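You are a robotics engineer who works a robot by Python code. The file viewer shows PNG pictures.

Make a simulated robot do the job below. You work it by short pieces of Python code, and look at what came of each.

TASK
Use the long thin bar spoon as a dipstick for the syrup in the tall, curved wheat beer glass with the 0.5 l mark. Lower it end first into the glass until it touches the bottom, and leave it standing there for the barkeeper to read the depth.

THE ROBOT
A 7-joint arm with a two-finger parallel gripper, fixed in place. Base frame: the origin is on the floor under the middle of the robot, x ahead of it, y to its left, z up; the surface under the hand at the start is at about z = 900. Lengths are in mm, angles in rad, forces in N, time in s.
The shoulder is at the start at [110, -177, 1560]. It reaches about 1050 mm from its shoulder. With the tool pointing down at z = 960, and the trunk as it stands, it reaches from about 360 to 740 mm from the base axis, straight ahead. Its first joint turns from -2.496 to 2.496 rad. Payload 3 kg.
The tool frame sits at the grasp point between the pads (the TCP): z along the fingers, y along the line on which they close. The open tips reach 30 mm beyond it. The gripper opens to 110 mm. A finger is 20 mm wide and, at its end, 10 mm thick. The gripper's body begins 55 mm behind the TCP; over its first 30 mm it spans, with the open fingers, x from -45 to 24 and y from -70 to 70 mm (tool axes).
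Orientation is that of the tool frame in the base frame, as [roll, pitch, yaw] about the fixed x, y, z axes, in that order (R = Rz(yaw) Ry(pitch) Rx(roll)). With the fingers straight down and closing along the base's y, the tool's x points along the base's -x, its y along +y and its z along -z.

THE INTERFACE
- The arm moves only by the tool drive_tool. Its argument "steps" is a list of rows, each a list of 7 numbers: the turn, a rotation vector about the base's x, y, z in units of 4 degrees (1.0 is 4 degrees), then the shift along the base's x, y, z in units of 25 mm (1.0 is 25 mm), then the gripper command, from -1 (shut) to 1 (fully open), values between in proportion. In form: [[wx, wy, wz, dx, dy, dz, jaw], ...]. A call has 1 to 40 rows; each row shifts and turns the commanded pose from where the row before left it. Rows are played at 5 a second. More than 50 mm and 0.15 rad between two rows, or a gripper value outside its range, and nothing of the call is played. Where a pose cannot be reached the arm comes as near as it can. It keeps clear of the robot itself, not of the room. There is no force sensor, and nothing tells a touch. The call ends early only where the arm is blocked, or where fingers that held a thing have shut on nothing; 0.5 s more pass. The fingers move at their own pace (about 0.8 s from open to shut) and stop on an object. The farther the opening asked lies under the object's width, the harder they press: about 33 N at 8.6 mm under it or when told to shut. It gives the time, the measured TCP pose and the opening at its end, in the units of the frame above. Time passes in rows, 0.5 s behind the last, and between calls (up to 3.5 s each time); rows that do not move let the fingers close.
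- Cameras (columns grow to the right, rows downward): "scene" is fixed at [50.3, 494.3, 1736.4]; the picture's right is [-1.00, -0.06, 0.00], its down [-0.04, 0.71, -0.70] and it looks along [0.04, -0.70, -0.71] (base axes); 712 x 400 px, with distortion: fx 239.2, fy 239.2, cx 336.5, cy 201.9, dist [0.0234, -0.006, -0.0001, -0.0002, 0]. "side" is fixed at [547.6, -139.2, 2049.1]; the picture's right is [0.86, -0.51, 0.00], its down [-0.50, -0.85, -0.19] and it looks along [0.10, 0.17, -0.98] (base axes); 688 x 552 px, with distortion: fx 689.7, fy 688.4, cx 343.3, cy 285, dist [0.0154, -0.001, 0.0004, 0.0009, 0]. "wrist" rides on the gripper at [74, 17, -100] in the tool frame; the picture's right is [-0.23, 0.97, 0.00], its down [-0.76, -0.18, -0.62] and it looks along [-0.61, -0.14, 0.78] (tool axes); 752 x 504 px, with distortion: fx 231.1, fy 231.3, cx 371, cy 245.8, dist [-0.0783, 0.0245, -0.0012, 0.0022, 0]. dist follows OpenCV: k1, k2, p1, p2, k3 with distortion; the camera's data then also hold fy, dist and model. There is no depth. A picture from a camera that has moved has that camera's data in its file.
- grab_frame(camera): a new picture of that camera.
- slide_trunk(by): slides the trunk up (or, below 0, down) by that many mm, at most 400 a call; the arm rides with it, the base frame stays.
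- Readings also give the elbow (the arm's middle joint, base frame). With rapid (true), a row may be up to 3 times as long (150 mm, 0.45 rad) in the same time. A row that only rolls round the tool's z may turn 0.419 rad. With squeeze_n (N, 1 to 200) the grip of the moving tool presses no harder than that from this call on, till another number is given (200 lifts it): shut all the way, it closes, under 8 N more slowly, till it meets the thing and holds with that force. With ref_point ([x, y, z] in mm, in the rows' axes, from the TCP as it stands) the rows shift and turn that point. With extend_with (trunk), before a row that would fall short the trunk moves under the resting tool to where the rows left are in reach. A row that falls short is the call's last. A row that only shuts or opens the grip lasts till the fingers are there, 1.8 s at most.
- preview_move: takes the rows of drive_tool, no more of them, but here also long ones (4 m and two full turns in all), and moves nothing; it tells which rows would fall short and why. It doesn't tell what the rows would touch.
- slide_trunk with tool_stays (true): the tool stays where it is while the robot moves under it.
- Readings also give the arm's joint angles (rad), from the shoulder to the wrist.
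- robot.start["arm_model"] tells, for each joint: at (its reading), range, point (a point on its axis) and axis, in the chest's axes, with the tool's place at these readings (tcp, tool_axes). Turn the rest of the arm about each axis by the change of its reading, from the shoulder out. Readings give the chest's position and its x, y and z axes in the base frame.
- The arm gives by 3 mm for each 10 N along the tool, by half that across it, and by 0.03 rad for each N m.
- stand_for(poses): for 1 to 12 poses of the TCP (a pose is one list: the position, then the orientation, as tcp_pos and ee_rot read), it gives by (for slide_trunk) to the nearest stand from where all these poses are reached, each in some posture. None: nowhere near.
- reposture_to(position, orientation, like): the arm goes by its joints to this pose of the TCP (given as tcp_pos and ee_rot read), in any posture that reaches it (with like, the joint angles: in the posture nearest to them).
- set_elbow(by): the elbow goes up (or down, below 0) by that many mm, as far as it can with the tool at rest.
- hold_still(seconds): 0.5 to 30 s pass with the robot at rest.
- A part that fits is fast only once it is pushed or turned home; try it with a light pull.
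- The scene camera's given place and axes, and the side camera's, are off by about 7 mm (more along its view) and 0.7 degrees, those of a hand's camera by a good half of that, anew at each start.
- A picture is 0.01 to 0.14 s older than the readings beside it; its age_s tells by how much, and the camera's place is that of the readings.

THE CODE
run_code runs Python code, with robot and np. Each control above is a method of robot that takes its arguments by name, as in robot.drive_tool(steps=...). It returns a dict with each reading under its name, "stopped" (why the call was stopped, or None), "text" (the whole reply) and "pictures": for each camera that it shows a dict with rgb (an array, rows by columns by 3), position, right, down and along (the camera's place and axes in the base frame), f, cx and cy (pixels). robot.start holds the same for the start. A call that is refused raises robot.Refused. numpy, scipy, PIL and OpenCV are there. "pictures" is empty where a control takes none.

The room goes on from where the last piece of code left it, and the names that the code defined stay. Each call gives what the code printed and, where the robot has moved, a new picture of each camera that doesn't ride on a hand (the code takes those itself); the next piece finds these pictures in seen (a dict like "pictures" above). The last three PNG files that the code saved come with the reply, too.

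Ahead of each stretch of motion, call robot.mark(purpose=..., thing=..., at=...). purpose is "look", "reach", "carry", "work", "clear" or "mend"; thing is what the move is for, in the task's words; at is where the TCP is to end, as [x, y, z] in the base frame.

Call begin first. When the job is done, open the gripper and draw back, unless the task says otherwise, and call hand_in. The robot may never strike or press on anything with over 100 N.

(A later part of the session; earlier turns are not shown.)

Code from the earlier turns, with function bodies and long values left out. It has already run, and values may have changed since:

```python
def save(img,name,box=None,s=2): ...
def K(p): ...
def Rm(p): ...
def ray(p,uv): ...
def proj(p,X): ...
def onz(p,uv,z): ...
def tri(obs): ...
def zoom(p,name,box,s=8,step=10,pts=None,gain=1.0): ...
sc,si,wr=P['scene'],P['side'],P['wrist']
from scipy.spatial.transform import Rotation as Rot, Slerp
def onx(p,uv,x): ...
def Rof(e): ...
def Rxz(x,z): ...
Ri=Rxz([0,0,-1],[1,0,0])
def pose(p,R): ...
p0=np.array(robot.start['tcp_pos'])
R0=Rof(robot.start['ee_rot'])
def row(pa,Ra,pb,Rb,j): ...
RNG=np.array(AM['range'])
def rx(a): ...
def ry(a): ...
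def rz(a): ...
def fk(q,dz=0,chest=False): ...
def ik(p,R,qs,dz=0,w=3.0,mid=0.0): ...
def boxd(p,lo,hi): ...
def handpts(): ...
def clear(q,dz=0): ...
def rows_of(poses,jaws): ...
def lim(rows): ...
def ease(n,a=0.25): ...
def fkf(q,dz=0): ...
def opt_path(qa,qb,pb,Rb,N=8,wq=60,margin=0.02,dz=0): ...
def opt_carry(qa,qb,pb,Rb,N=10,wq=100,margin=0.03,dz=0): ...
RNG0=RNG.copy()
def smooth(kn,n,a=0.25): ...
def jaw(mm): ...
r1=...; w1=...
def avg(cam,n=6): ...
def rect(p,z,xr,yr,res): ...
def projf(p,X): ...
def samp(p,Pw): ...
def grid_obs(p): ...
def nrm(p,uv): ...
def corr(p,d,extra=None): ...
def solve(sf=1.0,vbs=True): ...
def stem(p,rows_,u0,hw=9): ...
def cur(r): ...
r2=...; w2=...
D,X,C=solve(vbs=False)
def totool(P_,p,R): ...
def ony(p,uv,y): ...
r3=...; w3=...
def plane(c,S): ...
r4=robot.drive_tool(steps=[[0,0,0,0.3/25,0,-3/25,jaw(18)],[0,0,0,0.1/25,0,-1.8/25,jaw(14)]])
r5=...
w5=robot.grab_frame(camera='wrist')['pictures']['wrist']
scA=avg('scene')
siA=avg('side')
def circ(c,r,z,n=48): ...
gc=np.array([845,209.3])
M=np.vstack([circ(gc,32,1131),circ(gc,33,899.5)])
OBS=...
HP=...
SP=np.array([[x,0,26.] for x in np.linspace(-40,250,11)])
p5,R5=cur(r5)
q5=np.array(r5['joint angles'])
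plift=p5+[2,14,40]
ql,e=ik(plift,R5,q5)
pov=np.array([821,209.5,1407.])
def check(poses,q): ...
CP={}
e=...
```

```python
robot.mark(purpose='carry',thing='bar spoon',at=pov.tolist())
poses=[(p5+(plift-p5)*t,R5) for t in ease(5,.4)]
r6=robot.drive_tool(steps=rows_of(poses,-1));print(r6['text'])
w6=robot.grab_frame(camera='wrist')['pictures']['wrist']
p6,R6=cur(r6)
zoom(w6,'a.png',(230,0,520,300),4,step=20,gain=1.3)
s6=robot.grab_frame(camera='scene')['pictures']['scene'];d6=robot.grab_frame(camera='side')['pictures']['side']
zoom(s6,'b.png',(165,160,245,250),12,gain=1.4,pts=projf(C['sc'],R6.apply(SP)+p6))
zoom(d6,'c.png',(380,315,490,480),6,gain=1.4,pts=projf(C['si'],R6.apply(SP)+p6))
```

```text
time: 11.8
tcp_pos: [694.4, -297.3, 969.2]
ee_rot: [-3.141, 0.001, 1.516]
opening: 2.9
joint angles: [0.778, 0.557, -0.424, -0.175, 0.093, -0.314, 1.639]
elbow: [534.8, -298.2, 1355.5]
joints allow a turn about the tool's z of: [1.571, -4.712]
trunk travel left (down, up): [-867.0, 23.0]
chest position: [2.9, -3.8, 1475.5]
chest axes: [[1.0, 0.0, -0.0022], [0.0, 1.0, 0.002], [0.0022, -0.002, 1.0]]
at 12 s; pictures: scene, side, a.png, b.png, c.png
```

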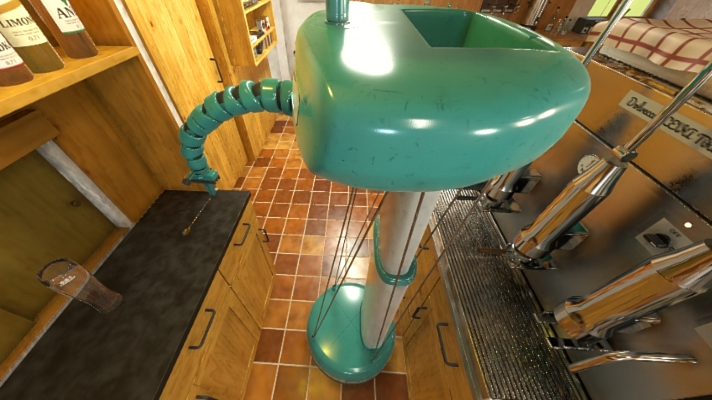

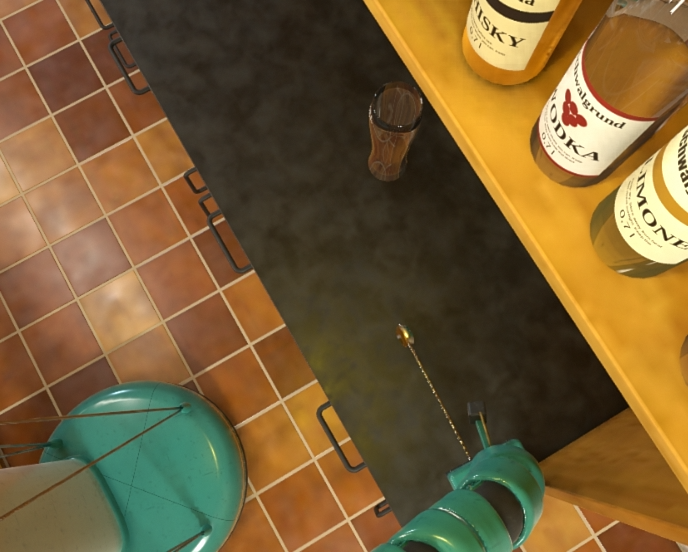

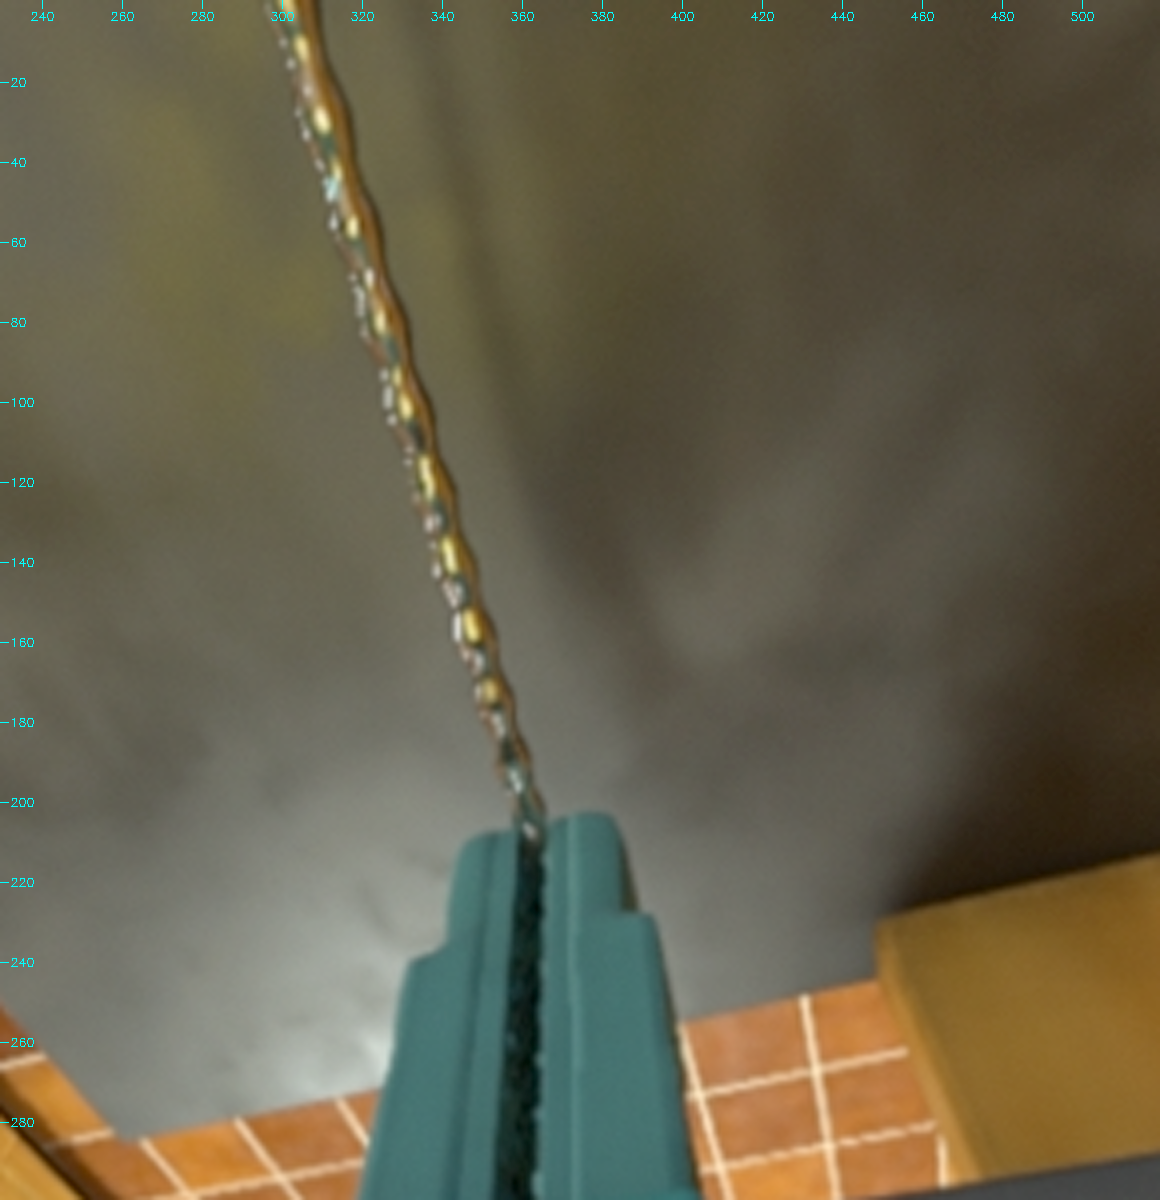

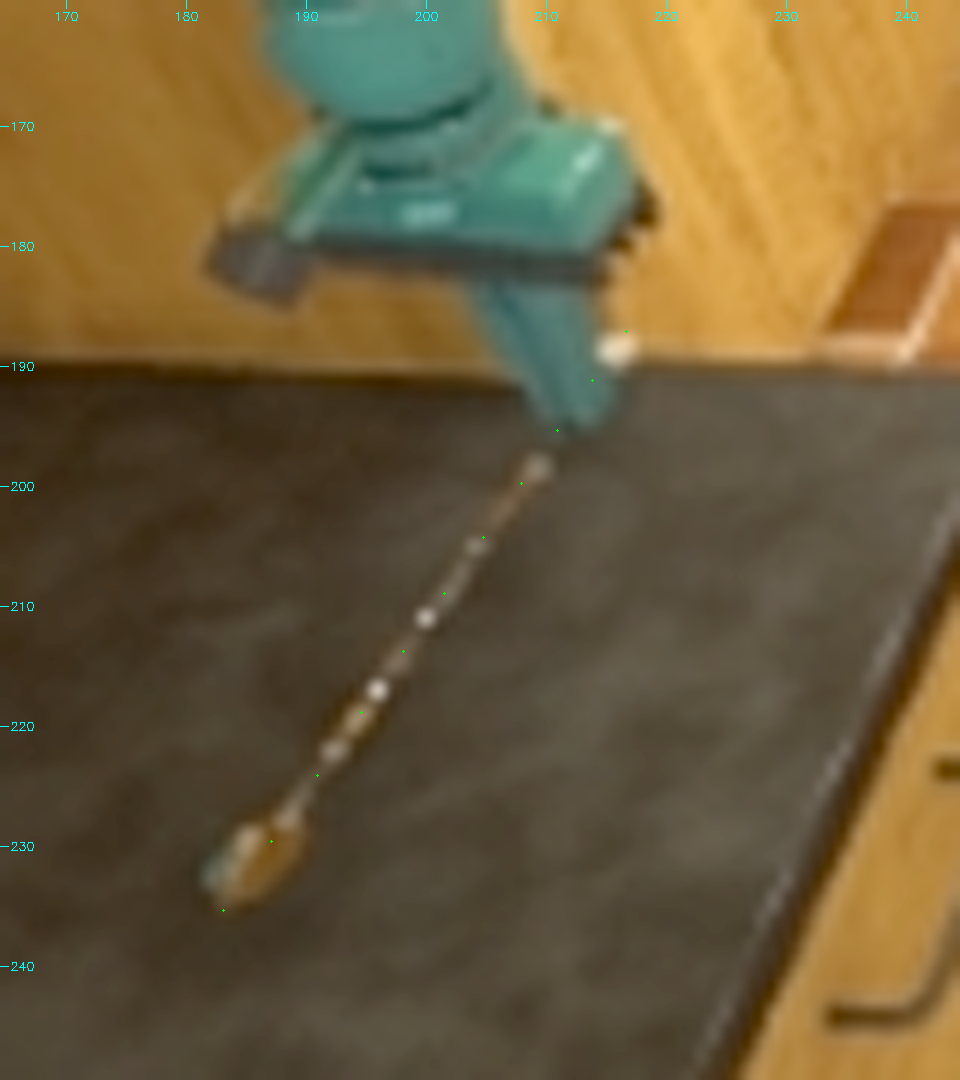

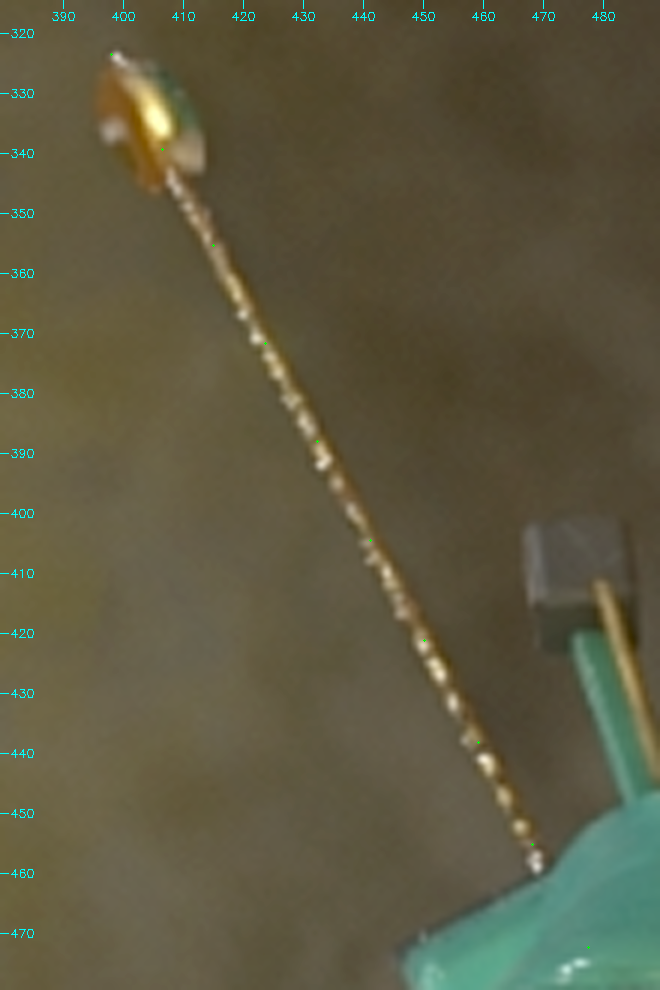

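```python
kn=[(p6,R6)]+CP[0.2][1:]
poses=smooth(kn,28,a=.3);rows=rows_of(poses,-1)
ck,_=check(poses,np.array(r6['joint angles']));print(ck[-10:].round().astype(int));print(ck[:,7:11].min(0),lim(rows))
pv=robot.preview_move(steps=rows)['text'];print(pv)
if pv.startswith('every') and ck[:,7:11].min()>18:
    robot.mark(purpose='carry',thing='bar spoon',at=pov.tolist())
    r7=robot.drive_tool(steps=rows);print(r7['text'])
    p7,R7=cur(r7)
    w7=robot.grab_frame(camera='wrist')['pictures']['wrist'];s7=avg('scene',3);d7=avg('side',3)
    M=np.vstack([circ(gc,32,1131),circ(gc,33,899.5),R7.apply(SP)+p7])
    save(w7['rgb'],'a.png',s=1.5)
    zoom(s7,'b.png',(0,150,135,325),6,gain=1.4,pts=projf(C['sc'],M))
    zoom(d7,'c.png',(340,20,460,195),6,gain=1.4,pts=projf(C['si'],M))
```

```text
[[ 829   81 1308  777  111 1064    0  102  118  398   62  863]
 [ 832  104 1332  796  111 1083    0   91  102  403   56  866]
 [ 834  125 1353  813  114 1103    0   82   87  405   53  868]
 [ 833  145 1370  827  127 1119    1   74   75  406   40  866]
 [ 831  163 1382  835  148 1131    4   68   67  407   19  863]
 [ 828  180 1391  840  169 1141    5   64   61  409    9  859]
 [ 825  193 1398  843  187 1148    6   62   57  410   16  856]
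 [ 823  202 1403  845  200 1153    6   60   53  410   21  853]
 [ 821  208 1406  847  207 1156    6   60   51  410   24  852]
 [ 821  209 1407  847  209 1157    6   59   50  410   25  851]]
[59.318 50.    27.02   8.503] (np.float64(36.361549869487995), np.float64(0.13261789620518202))
every row is in reach
at 12 s; pictures: scene, side
```

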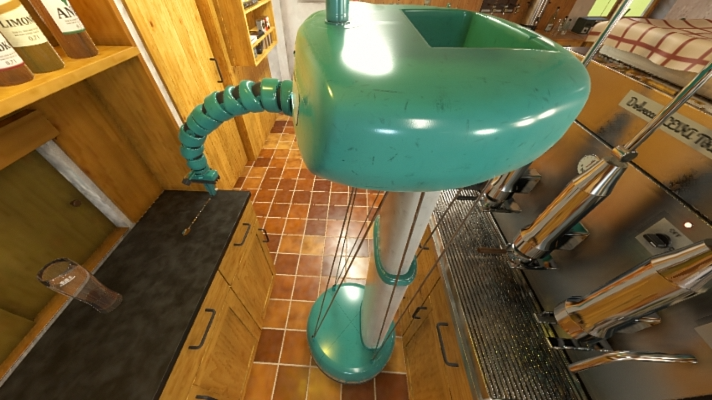

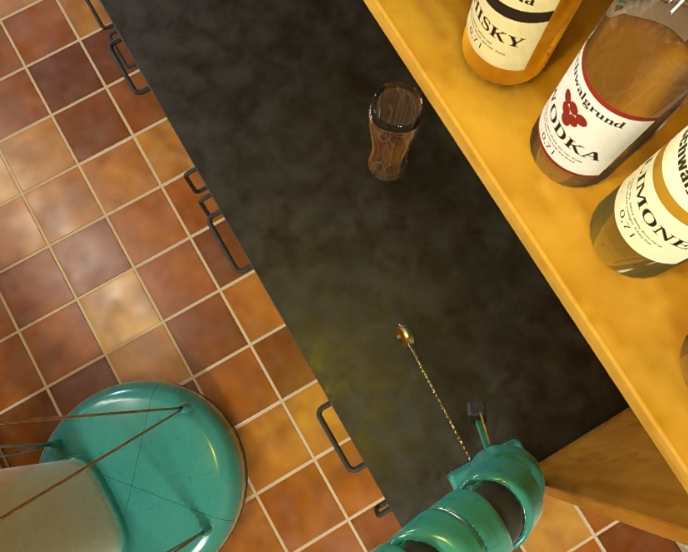

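```python
dzs=[0,3,6,10,14,19,24,29,33,33,0]
kn=[(p+[0,0,dz],R) for (p,R),dz in zip([(p6,R6)]+CP[0.2][1:],dzs)]
kn[9]=(kn[9][0]+[0,10,0],kn[9][1])
poses=smooth(kn,28,a=.3);rows=rows_of(poses,-1)
ck,_=check(poses,np.array(r6['joint angles']));print(ck[-12:].round().astype(int));print(ck[:,7:11].min(0),lim(rows))
pv=robot.preview_move(steps=rows)['text'];print(pv)
if pv.startswith('every') and ck[:,7:11].min()>18:
    robot.mark(purpose='carry',thing='bar spoon',at=pov.tolist())
    r7=robot.drive_tool(steps=rows);print(r7['text'])
    p7,R7=cur(r7)
    w7=robot.grab_frame(camera='wrist')['pictures']['wrist'];s7=avg('scene',3);d7=avg('side',3)
    M=np.vstack([circ(gc,32,1131),circ(gc,33,899.5),R7.apply(SP)+p7])
    save(w7['rgb'],'a.png',s=1.5)
    zoom(s7,'b.png',(0,150,135,325),6,gain=1.4,pts=projf(C['sc'],M))
    zoom(d7,'c.png',(340,20,460,195),6,gain=1.4,pts=projf(C['si'],M))
```

```text
[[ 820   26 1283  743  101 1055    0   86  128  348   89  854]
 [ 824   50 1308  757  105 1072    0   81  109  370   77  859]
 [ 828   74 1333  773  109 1090    0   75   91  391   65  862]
 [ 831   98 1358  790  112 1111    0   62   73  398   56  865]
 [ 834  122 1380  806  116 1130    0   52   57  403   51  868]
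 [ 834  143 1395  820  127 1145    0   46   47  406   42  868]
 [ 832  163 1403  830  146 1152    0   47   44  406   29  865]
 [ 829  179 1406  837  168 1155    2   50   46  407   23  861]
 [ 825  193 1407  842  186 1156    4   54   48  409   24  857]
 [ 823  202 1407  845  199 1156    6   57   49  410   24  854]
 [ 821  208 1407  846  207 1157    6   59   50  410   25  852]
 [ 821  209 1407  847  209 1157    6   59   50  410   25  851]]
[46.351 44.135 27.016 22.643] (np.float64(37.059774225613786), np.float64(0.12413718903190277))
every row is in reach
time: 18.3
tcp_pos: [823.4, 208.6, 1406.9]
ee_rot: [3.036, 1.566, 3.038]
opening: 2.9
joint angles: [-0.007, 0.4, -0.513, 0.155, -1.587, -0.309, 1.063]
elbow: [436.8, 69.8, 1333.3]
joints allow a turn about the tool's z of: [2.269, -4.538]
trunk travel left (down, up): [-867.0, 23.0]
chest position: [3.1, -0.3, 1475.1]
chest axes: [[1.0, -0.0012, -0.0019], [0.0012, 1.0, -0.0002], [0.0019, 0.0002, 1.0]]
at 18 s; pictures: scene, side, a.png, b.png, c.png
```

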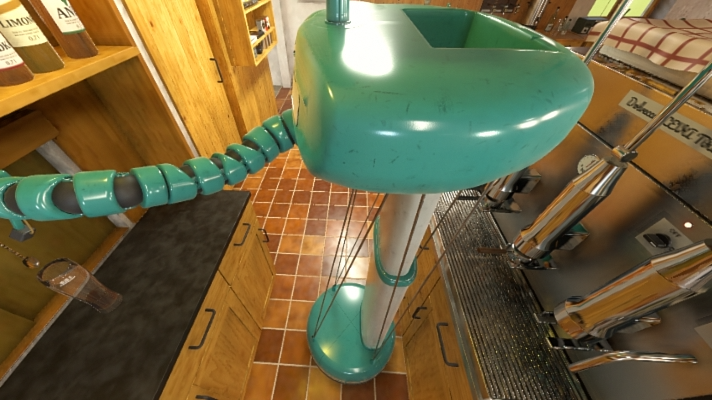

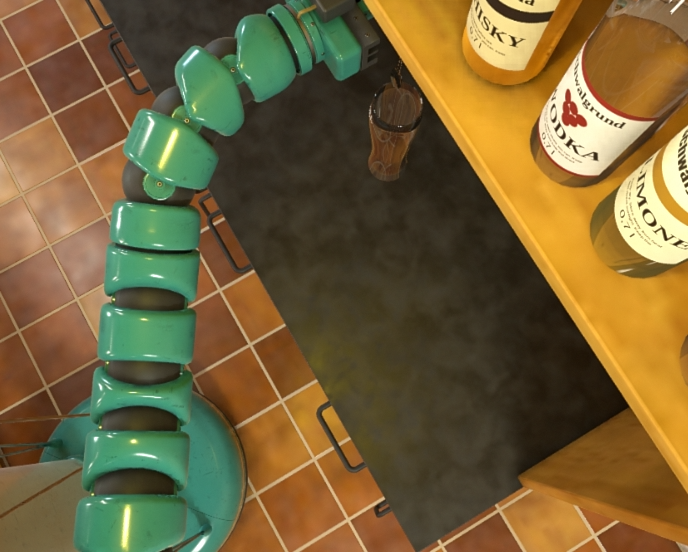

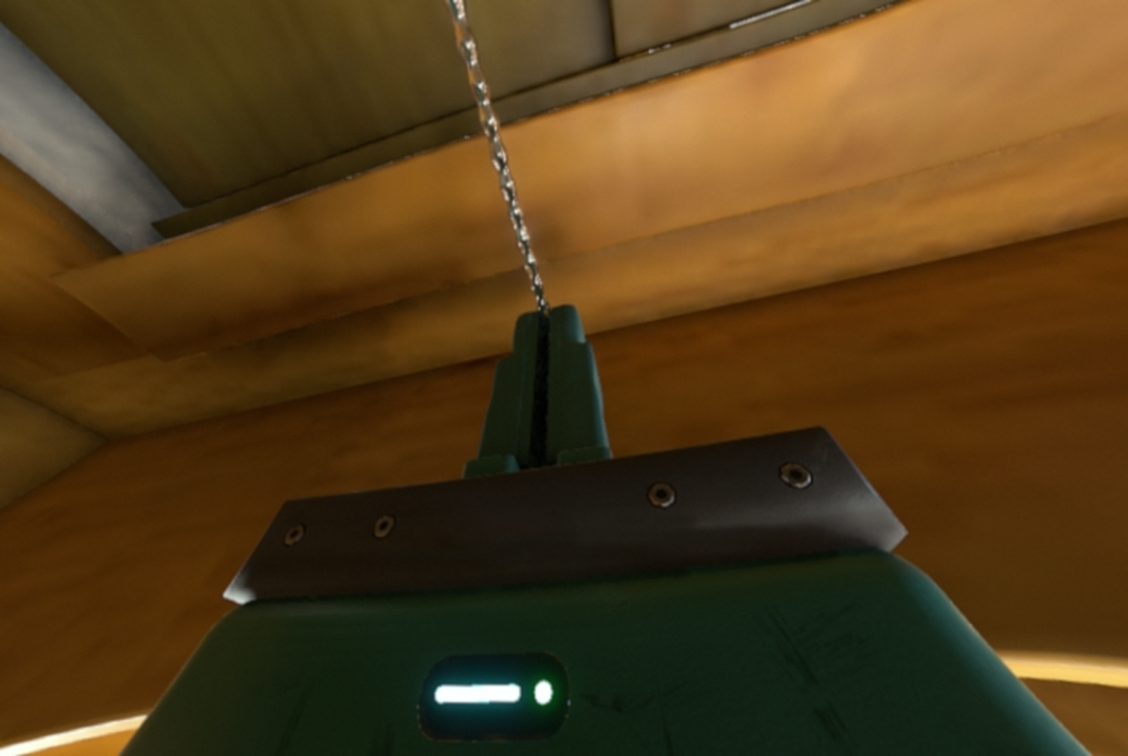

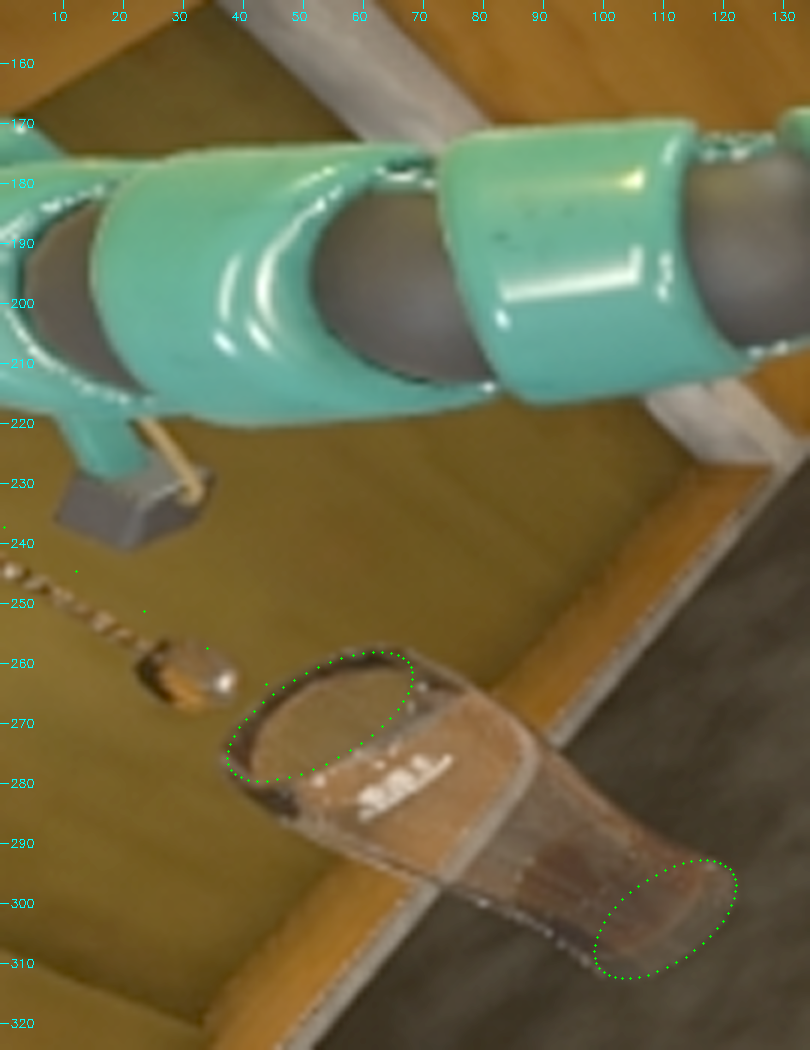

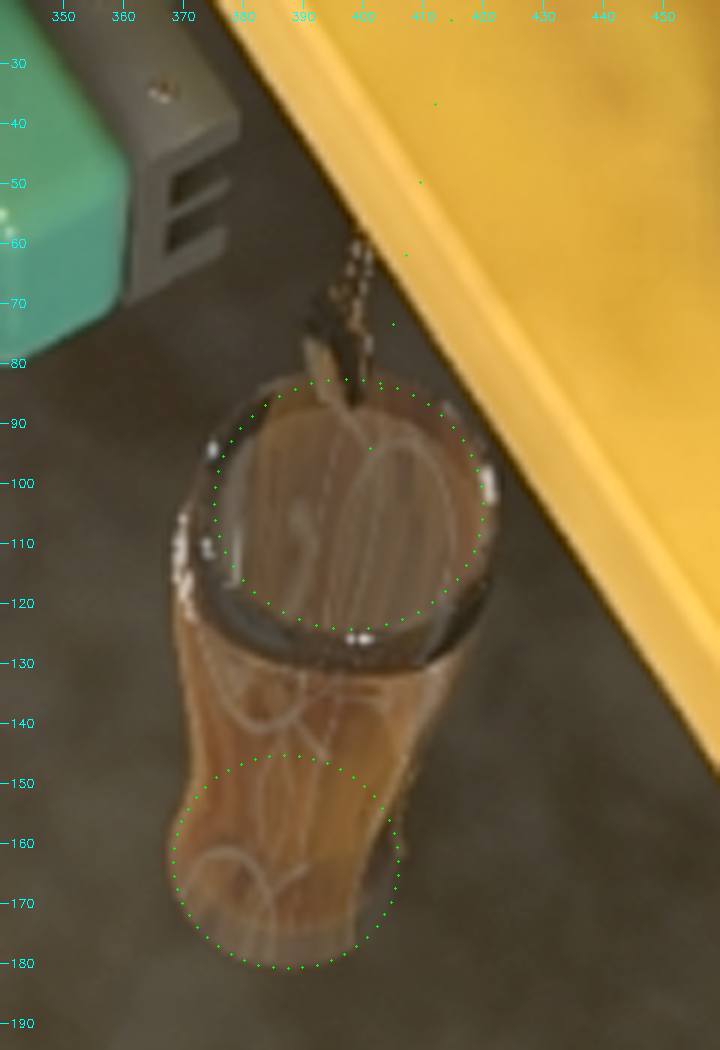

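```python
print(R7.as_matrix(), w7['position'], R7.apply([74,17,-100])+p7)
print('fk',fk(np.array(r7['joint angles']))[:2])
s7=avg('scene',8);d7=avg('side',8)
HB=np.array([[x,y,z] for x in(-21,21) for y in(-56,56) for z in(-55,-70)]+[[74,17,-100],[0,0,-135],[0,0,-195]],float)
zoom(s7,'a.png',(0,215,75,290),14,step=5,gain=1.5,pts=projf(C['sc'],R7.apply(np.vstack([HB,SP]))+p7))
zoom(d7,'b.png',(375,45,425,110),16,step=5,gain=1.8)
zoom(d7,'c.png',(220,0,420,130),7,gain=1.4,pts=projf(C['si'],R7.apply(HB)+p7))
for nm,a,b_ in [('tip',(39,265.5),(398.3,87.3)),('neck',(24.5,257.8),(397.5,70))]:
    Xp,e=tri([(C['sc'],a),(C['si'],b_)]);print(nm,Xp,e,totool(Xp,p7,R7))
print(stem(w6,range(8,200,30),lambda v:302+v*60/205,hw=12));print(stem(w7,range(8,200,30),lambda v:302+v*60/205,hw=12))
```

```text
[[-0.005 -0.002  1.   ]
 [ 0.     1.     0.002]
 [-1.     0.001 -0.005]] [ 725.   224.6 1333.2] [ 723.014  225.437 1333.386]
fk (array([ 819.748,  208.535, 1409.249]), array([[-0.005, -0.004,  1.   ],
       [ 0.003,  1.   ,  0.004],
       [-1.   ,  0.003, -0.005]]))
tip [ 848.305  217.677 1162.216] [0.1, 0.1] [244.567   8.904  26.09 ]
neck [ 844.89   221.136 1205.15 ] [1.2, 1.2] [201.652  12.391  22.477]
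[(np.float64(305.7236459229855), 8), (np.float64(313.9642930459328), 38), (np.float64(322.5369131482369), 68), (np.float64(330.9453835706537), 98), (np.float64(339.8517206811893), 128), (np.float64(348.5110533159948), 158), (np.float64(358.11067124643426), 188)]
[(np.float64(305.8193564212412), 8), (np.float64(313.5608315750848), 38), (np.float64(322.200025529199), 68), (np.float64(331.0132904741299), 98), (np.float64(338.7263035289918), 128), (np.float64(348.7470191241495), 158), (np.float64(357.41130190952913), 188)]
at 18 s; pictures: a.png, b.png, c.png
```

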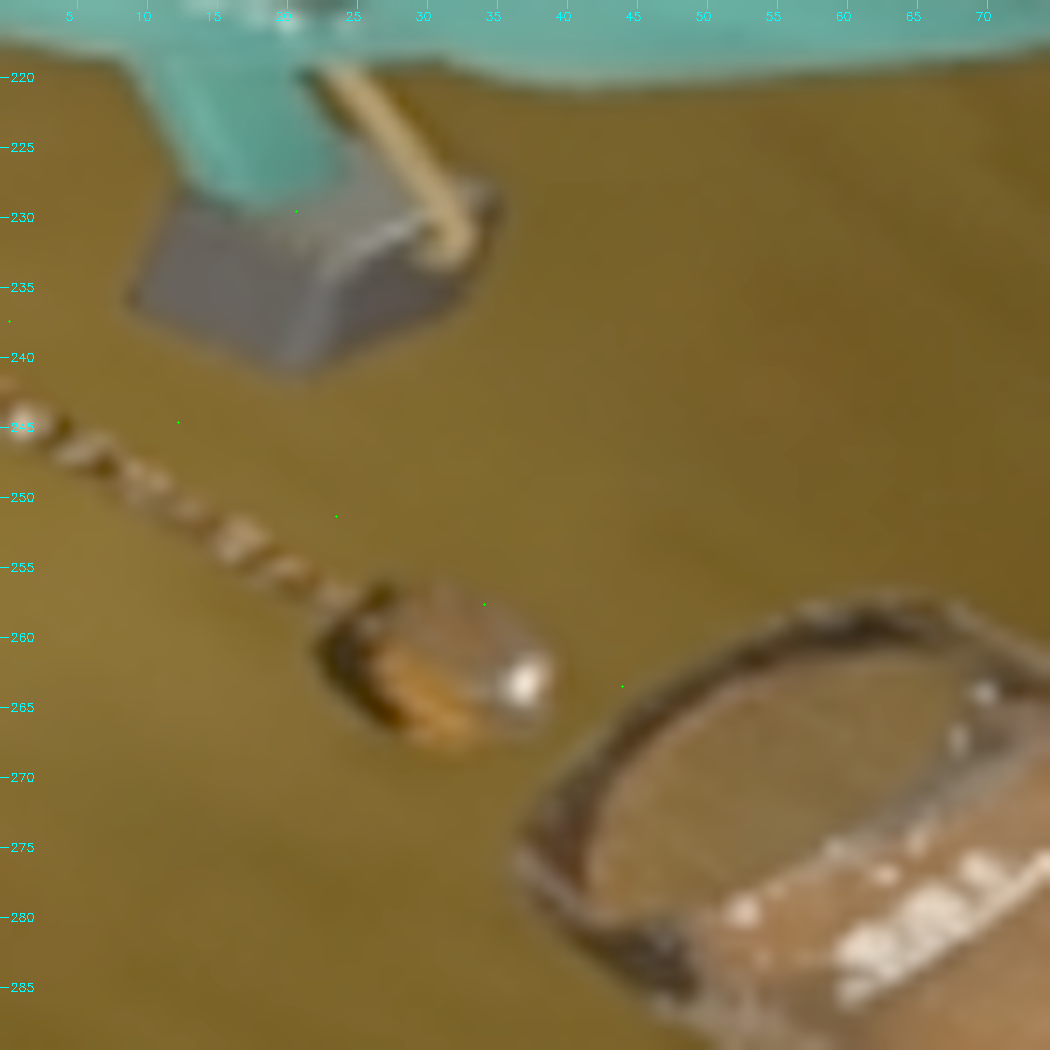

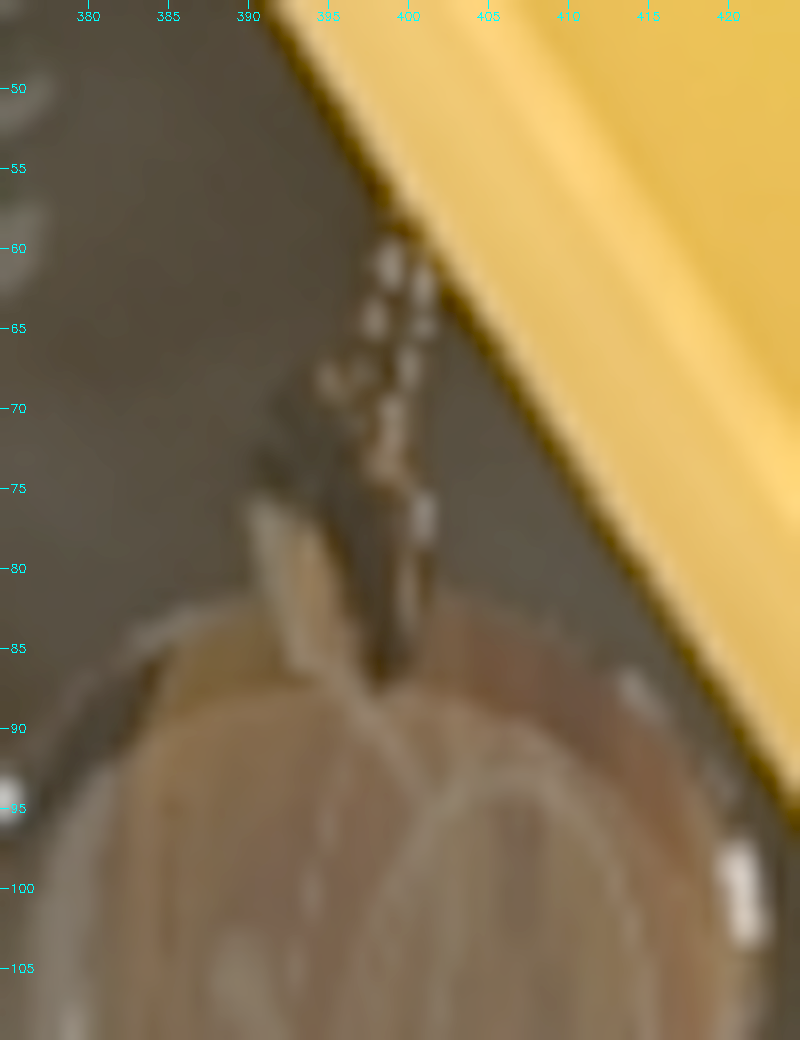

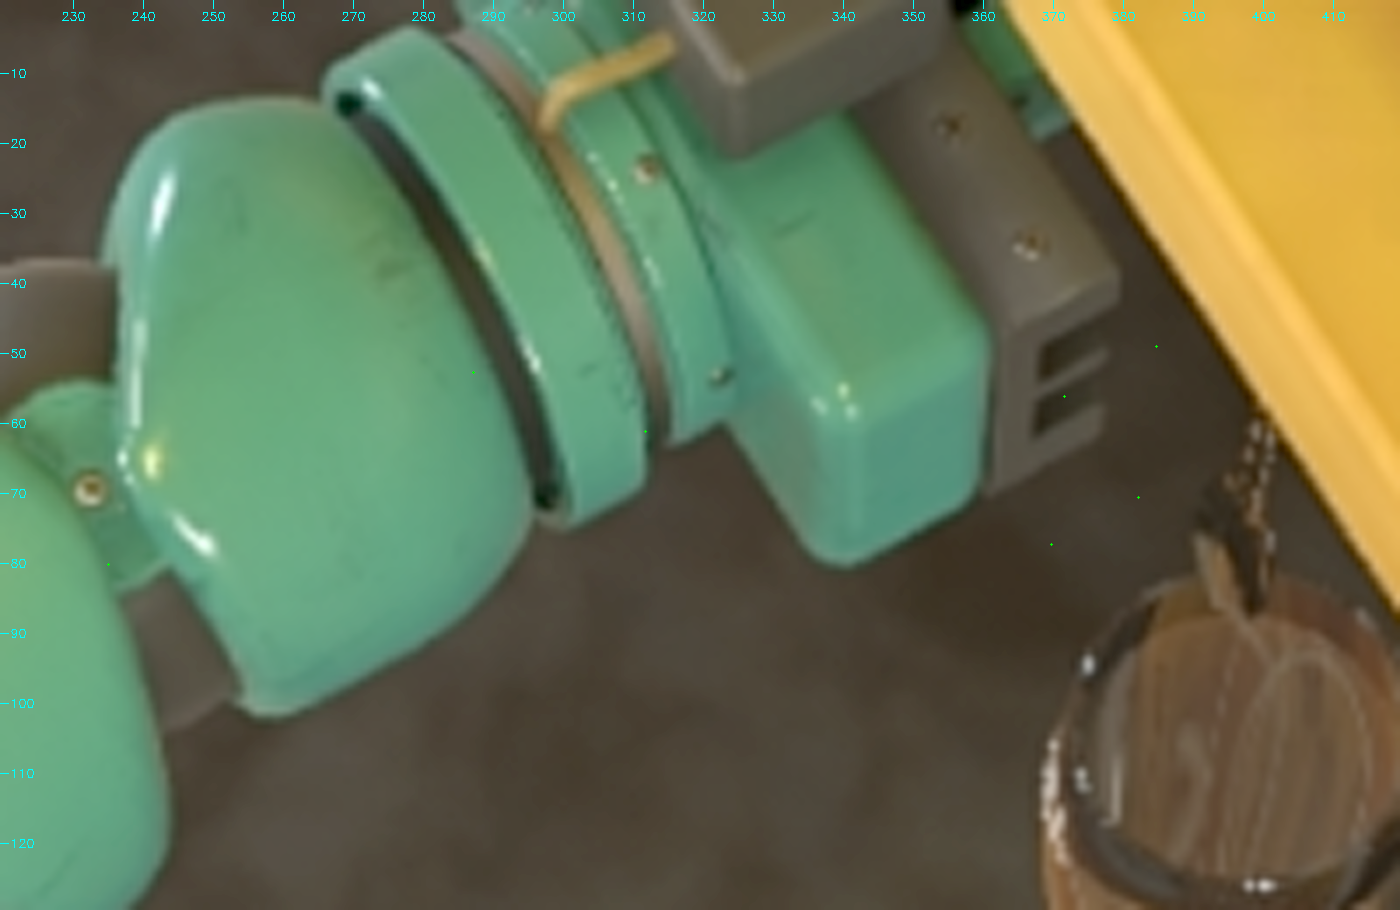

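```python
def vline(obs):
    A=[];b_=[]
    for c,uv in obs:
        o,d=ray(c,uv);n=np.array([-d[1],d[0]]);n/=np.linalg.norm(n);A.append(n);b_.append(n@o[:2])
    return np.linalg.lstsq(np.array(A),np.array(b_),rcond=None)[0]
print('stem',vline([(C['sc'],u) for u in [(10.3,249.5),(16.5,253.2),(20,255.3),(24,257.7)]]+[(C['si'],u) for u in [(400,60),(399.4,64.5),(398.5,69),(398,73)]]))
print('neck',tri([(C['sc'],(25.8,258.7)),(C['si'],(397.8,74))]))
print('bowl',tri([(C['sc'],(31,262.2)),(C['si'],(396,78))]))
print('tip',tri([(C['sc'],(39,265.5)),(C['si'],(395.3,87))]))
print('rail corner',totool(onz(C['si'],(379.4,38.5),p7[2]+21),p7,R7),totool(onz(C['si'],(377,62),p7[2]-21),p7,R7))
print('rail at start',totool(onz(C['si'],(334,214.5),p0[2]+55),p0,R0))
zoom(w7,'a.png',(0,0,752,504),2,step=50,gain=1.3)
```

```text
stem [845.524 219.977]
neck (array([ 845.379,  219.784, 1199.632]), [0.5, 0.5])
bowl (array([ 844.726,  221.429, 1185.413]), [0.1, 0.1])
tip (array([ 844.052,  219.064, 1165.182]), [0.2, 0.2])
rail corner [-20.767 -43.525 -53.606] [ 21.238 -44.891 -54.524]
rail at start [-20.453 -55.83  -55.074]
at 18 s; pictures: a.png
```

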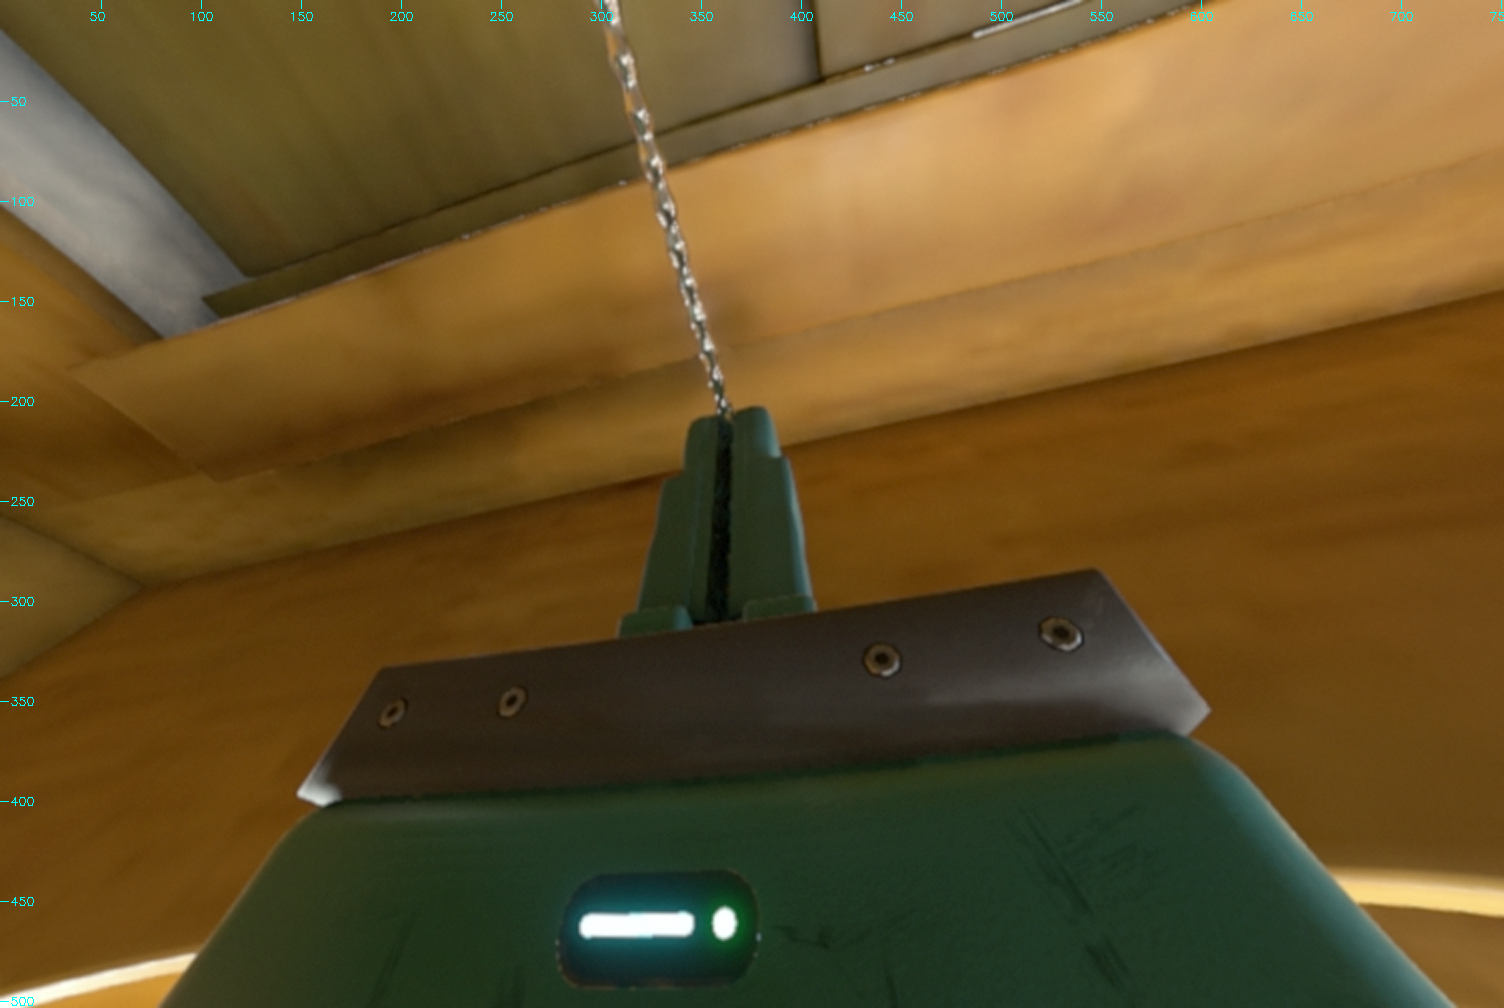

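```python
g=robot.grab_frame(camera='wrist');print(g['text']);w7b=g['pictures']['wrist'];print(w7b['position'],w7['position'],w7b['along'],w7['along'])
print((np.abs(w7b['rgb'].astype(int)-w7['rgb']).max(2)>40).sum())
for w_,r_ in [(wr,robot.start),(w1,r1),(w2,r2),(w3,r3),(w5,r5),(w6,r6),(w7,r7)]: print(totool(w_['position'],*cur(r_)),cur(r_)[1].inv().apply(w_['along']))
tgt=p7+[0,-10.5,-95]
print(robot.preview_move(steps=rows_of([(p7,R7),(p7+[0,-10,-25],R7),(tgt,R7),(tgt-[0,0,150],R7),(tgt-[90,0,150],R7)],-1))['text'])
```

```text
taken
[ 725.   224.6 1333.2] [ 725.   224.6 1333.2] [ 0.785 -0.137  0.604] [ 0.785 -0.137  0.604]
0
[  74.79    17.704 -100.04 ] [-0.608 -0.142  0.782]
[  74.198   17.761 -100.631] [-0.606 -0.139  0.783]
[ 73.458  18.296 -99.317] [-0.607 -0.144  0.782]
[  74.073   19.029 -100.147] [-0.608 -0.14   0.782]
[  73.738   18.256 -100.517] [-0.608 -0.142  0.781]
[  73.577   19.434 -100.885] [-0.606 -0.141  0.783]
[ 74.177  16.159 -98.015] [-0.608 -0.138  0.782]
every row is in reach
at 18 s; pictures: scene, side
```

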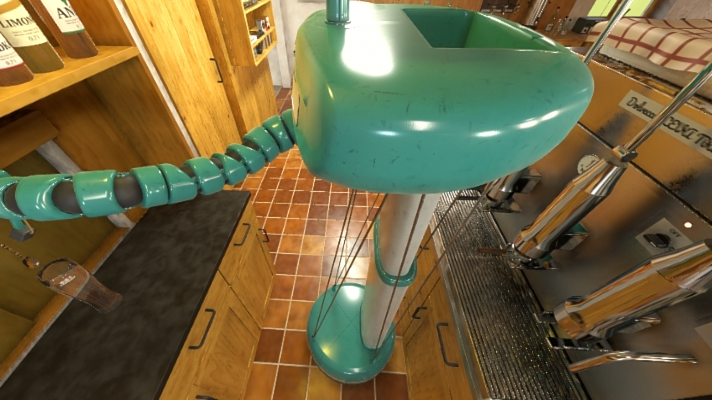

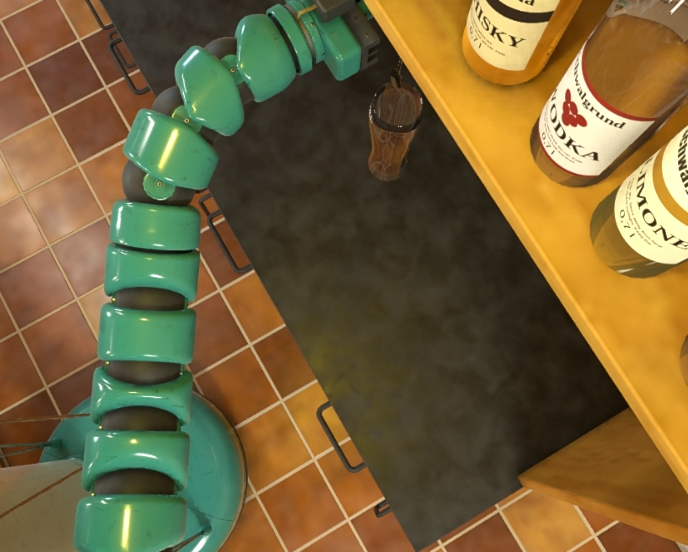

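```python
tgt=p7+[0,-10.5,-115]
poses=[(p7+[0,-10.5*min(1,t/.22),-115*t],R7) for t in ease(10,.35)]
robot.mark(purpose='carry',thing='bar spoon',at=[820,198,1165])
r8=robot.drive_tool(steps=rows_of(poses,-1));print(r8['text'])
p8,R8=cur(r8)
w8=robot.grab_frame(camera='wrist')['pictures']['wrist'];s8=avg('scene',6);d8=avg('side',6)
AX=np.array([[*gc,z] for z in range(920,1340,20)])
M=np.vstack([circ(gc,32,1131),circ(gc,33,899.5),AX])
zoom(s8,'a.png',(0,200,135,325),8,gain=1.4,pts=projf(C['sc'],M))
zoom(d8,'b.png',(340,40,460,195),7,gain=1.5,pts=projf(C['si'],M))
```

```text
time: 21.4
tcp_pos: [821.0, 199.9, 1292.8]
ee_rot: [-2.1, 1.57, -2.099]
opening: 2.9
joint angles: [-0.187, 0.314, -0.38, 0.194, -1.716, -0.255, 1.182]
elbow: [416.1, 77.4, 1240.1]
joints allow a turn about the tool's z of: [1.92, -5.411]
trunk travel left (down, up): [-867.0, 23.0]
chest position: [3.1, -0.7, 1475.2]
chest axes: [[1.0, 0.0, -0.0019], [0.0, 1.0, 0.0002], [0.0019, -0.0002, 1.0]]
at 21 s; pictures: scene, side, a.png, b.png
```

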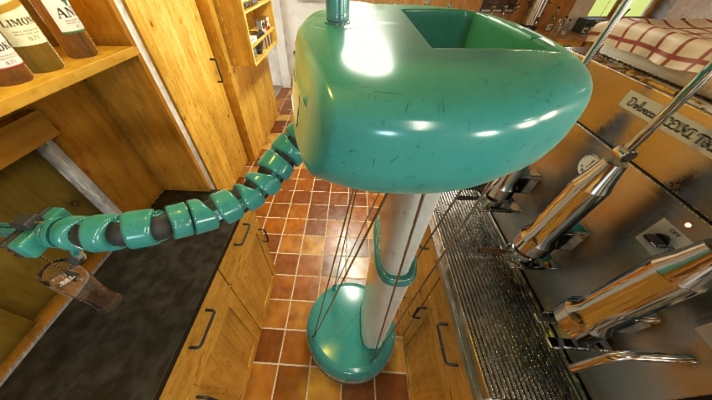

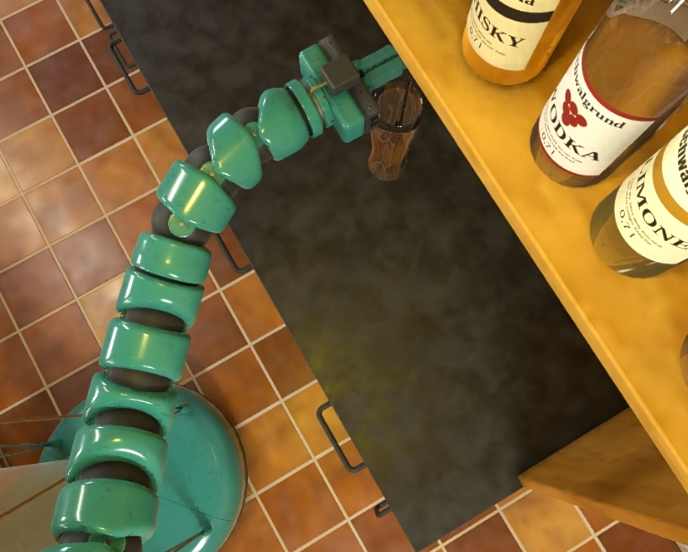

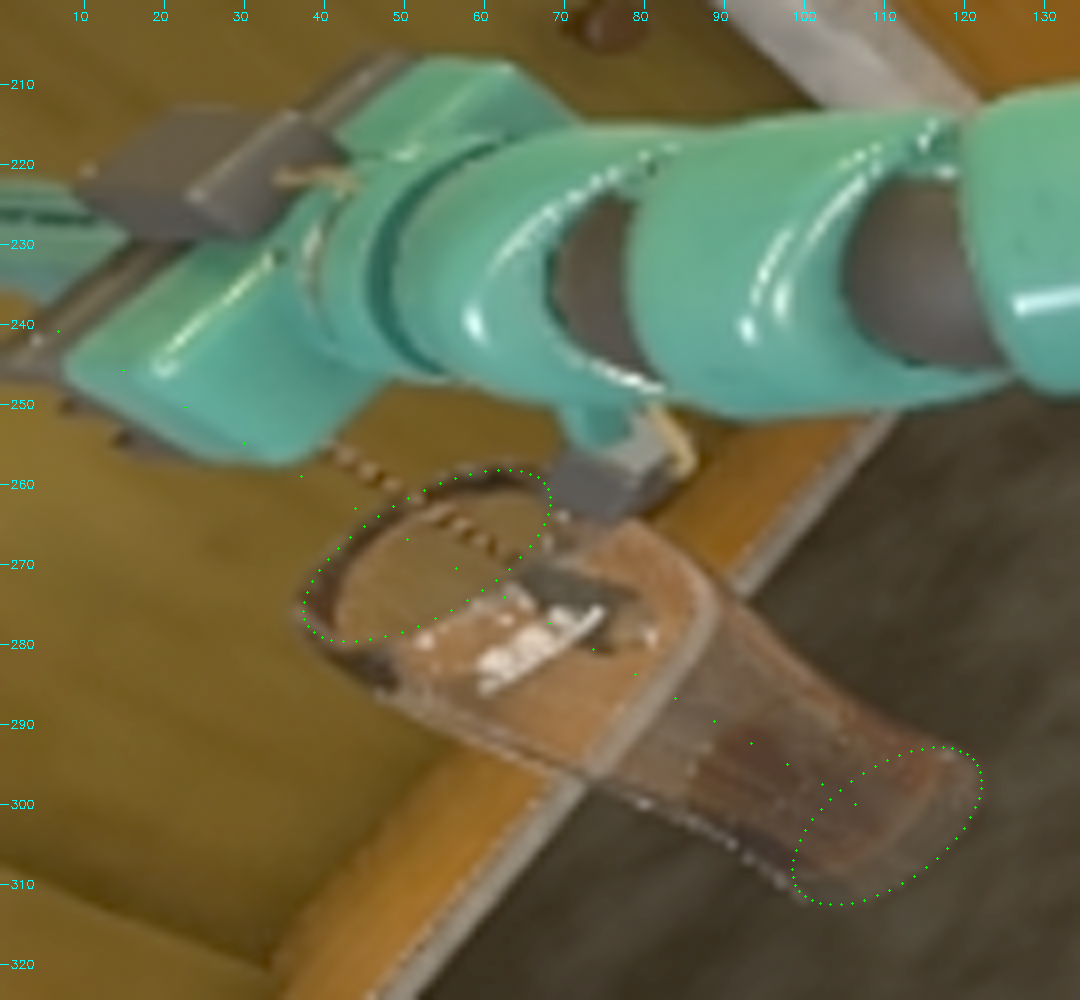

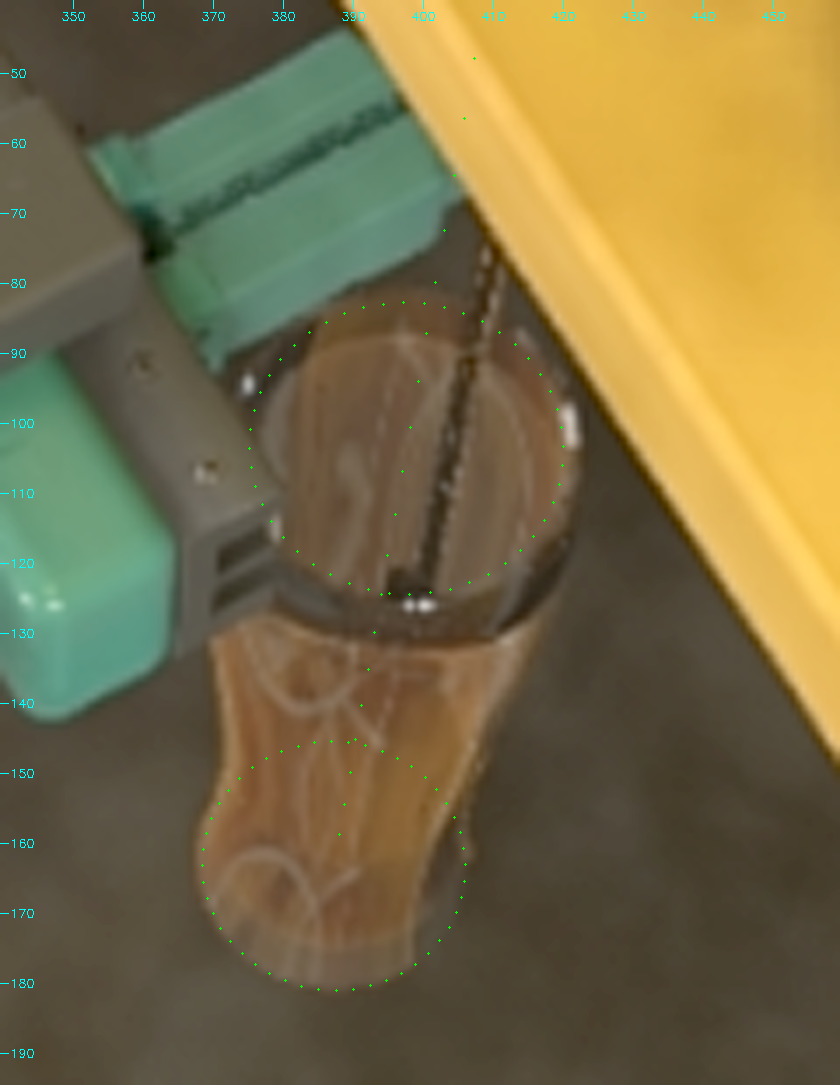

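```python
st=vline([(C['sc'],u) for u in [(42,256.2),(46,258.8),(54,263.8),(57,265.3),(60,267.3)]]+[(C['si'],u) for u in [(409.5,78),(407,90),(404.7,100),(402.7,110),(400.8,120)]]);print('stem',st,'pred',R8.apply([150,0,25])+p8)
def zon(c,uv,xy):
    o,d=ray(c,uv);t=((np.array(xy)-o[:2])@d[:2])/(d[:2]@d[:2]);return o+t*d
print('glint now',zon(C['sc'],(80.7,279),st),'glint before',zon(C['sc'],(37,263.3),(845,220)),p8[2]-p7[2])
print('rail',totool(onz(C['si'],(378.8,108.3),p8[2]+21),p8,R8))
zoom(s8,'a.png',(35,245,130,320),12,step=5,gain=1.5,pts=projf(C['sc'],np.vstack([R8.apply([[250,0,23],[215,0,24]])+p8,circ(gc,29,919),circ(gc,25,965)])))
zoom(wr,'b.png',(405,175,475,245),12,step=5,gain=1.5,pts=projf(C['w0'],np.vstack([circ(gc,29,919),circ(gc,25,965)])))
zoom(d8,'c.png',(355,115,430,190),12,step=5,gain=1.5,pts=projf(C['si'],np.vstack([circ(gc,29,919),circ(gc,25,965)])))
```

```text
stem [847.354 198.042] pred [ 845.94   199.822 1142.79 ]
glint now [ 846.716  196.359 1044.554] glint before [ 844.059  217.336 1173.112] -114.10000000000014
rail [-20.94  -53.97  -56.179]
at 21 s; pictures: a.png, b.png, c.png
```

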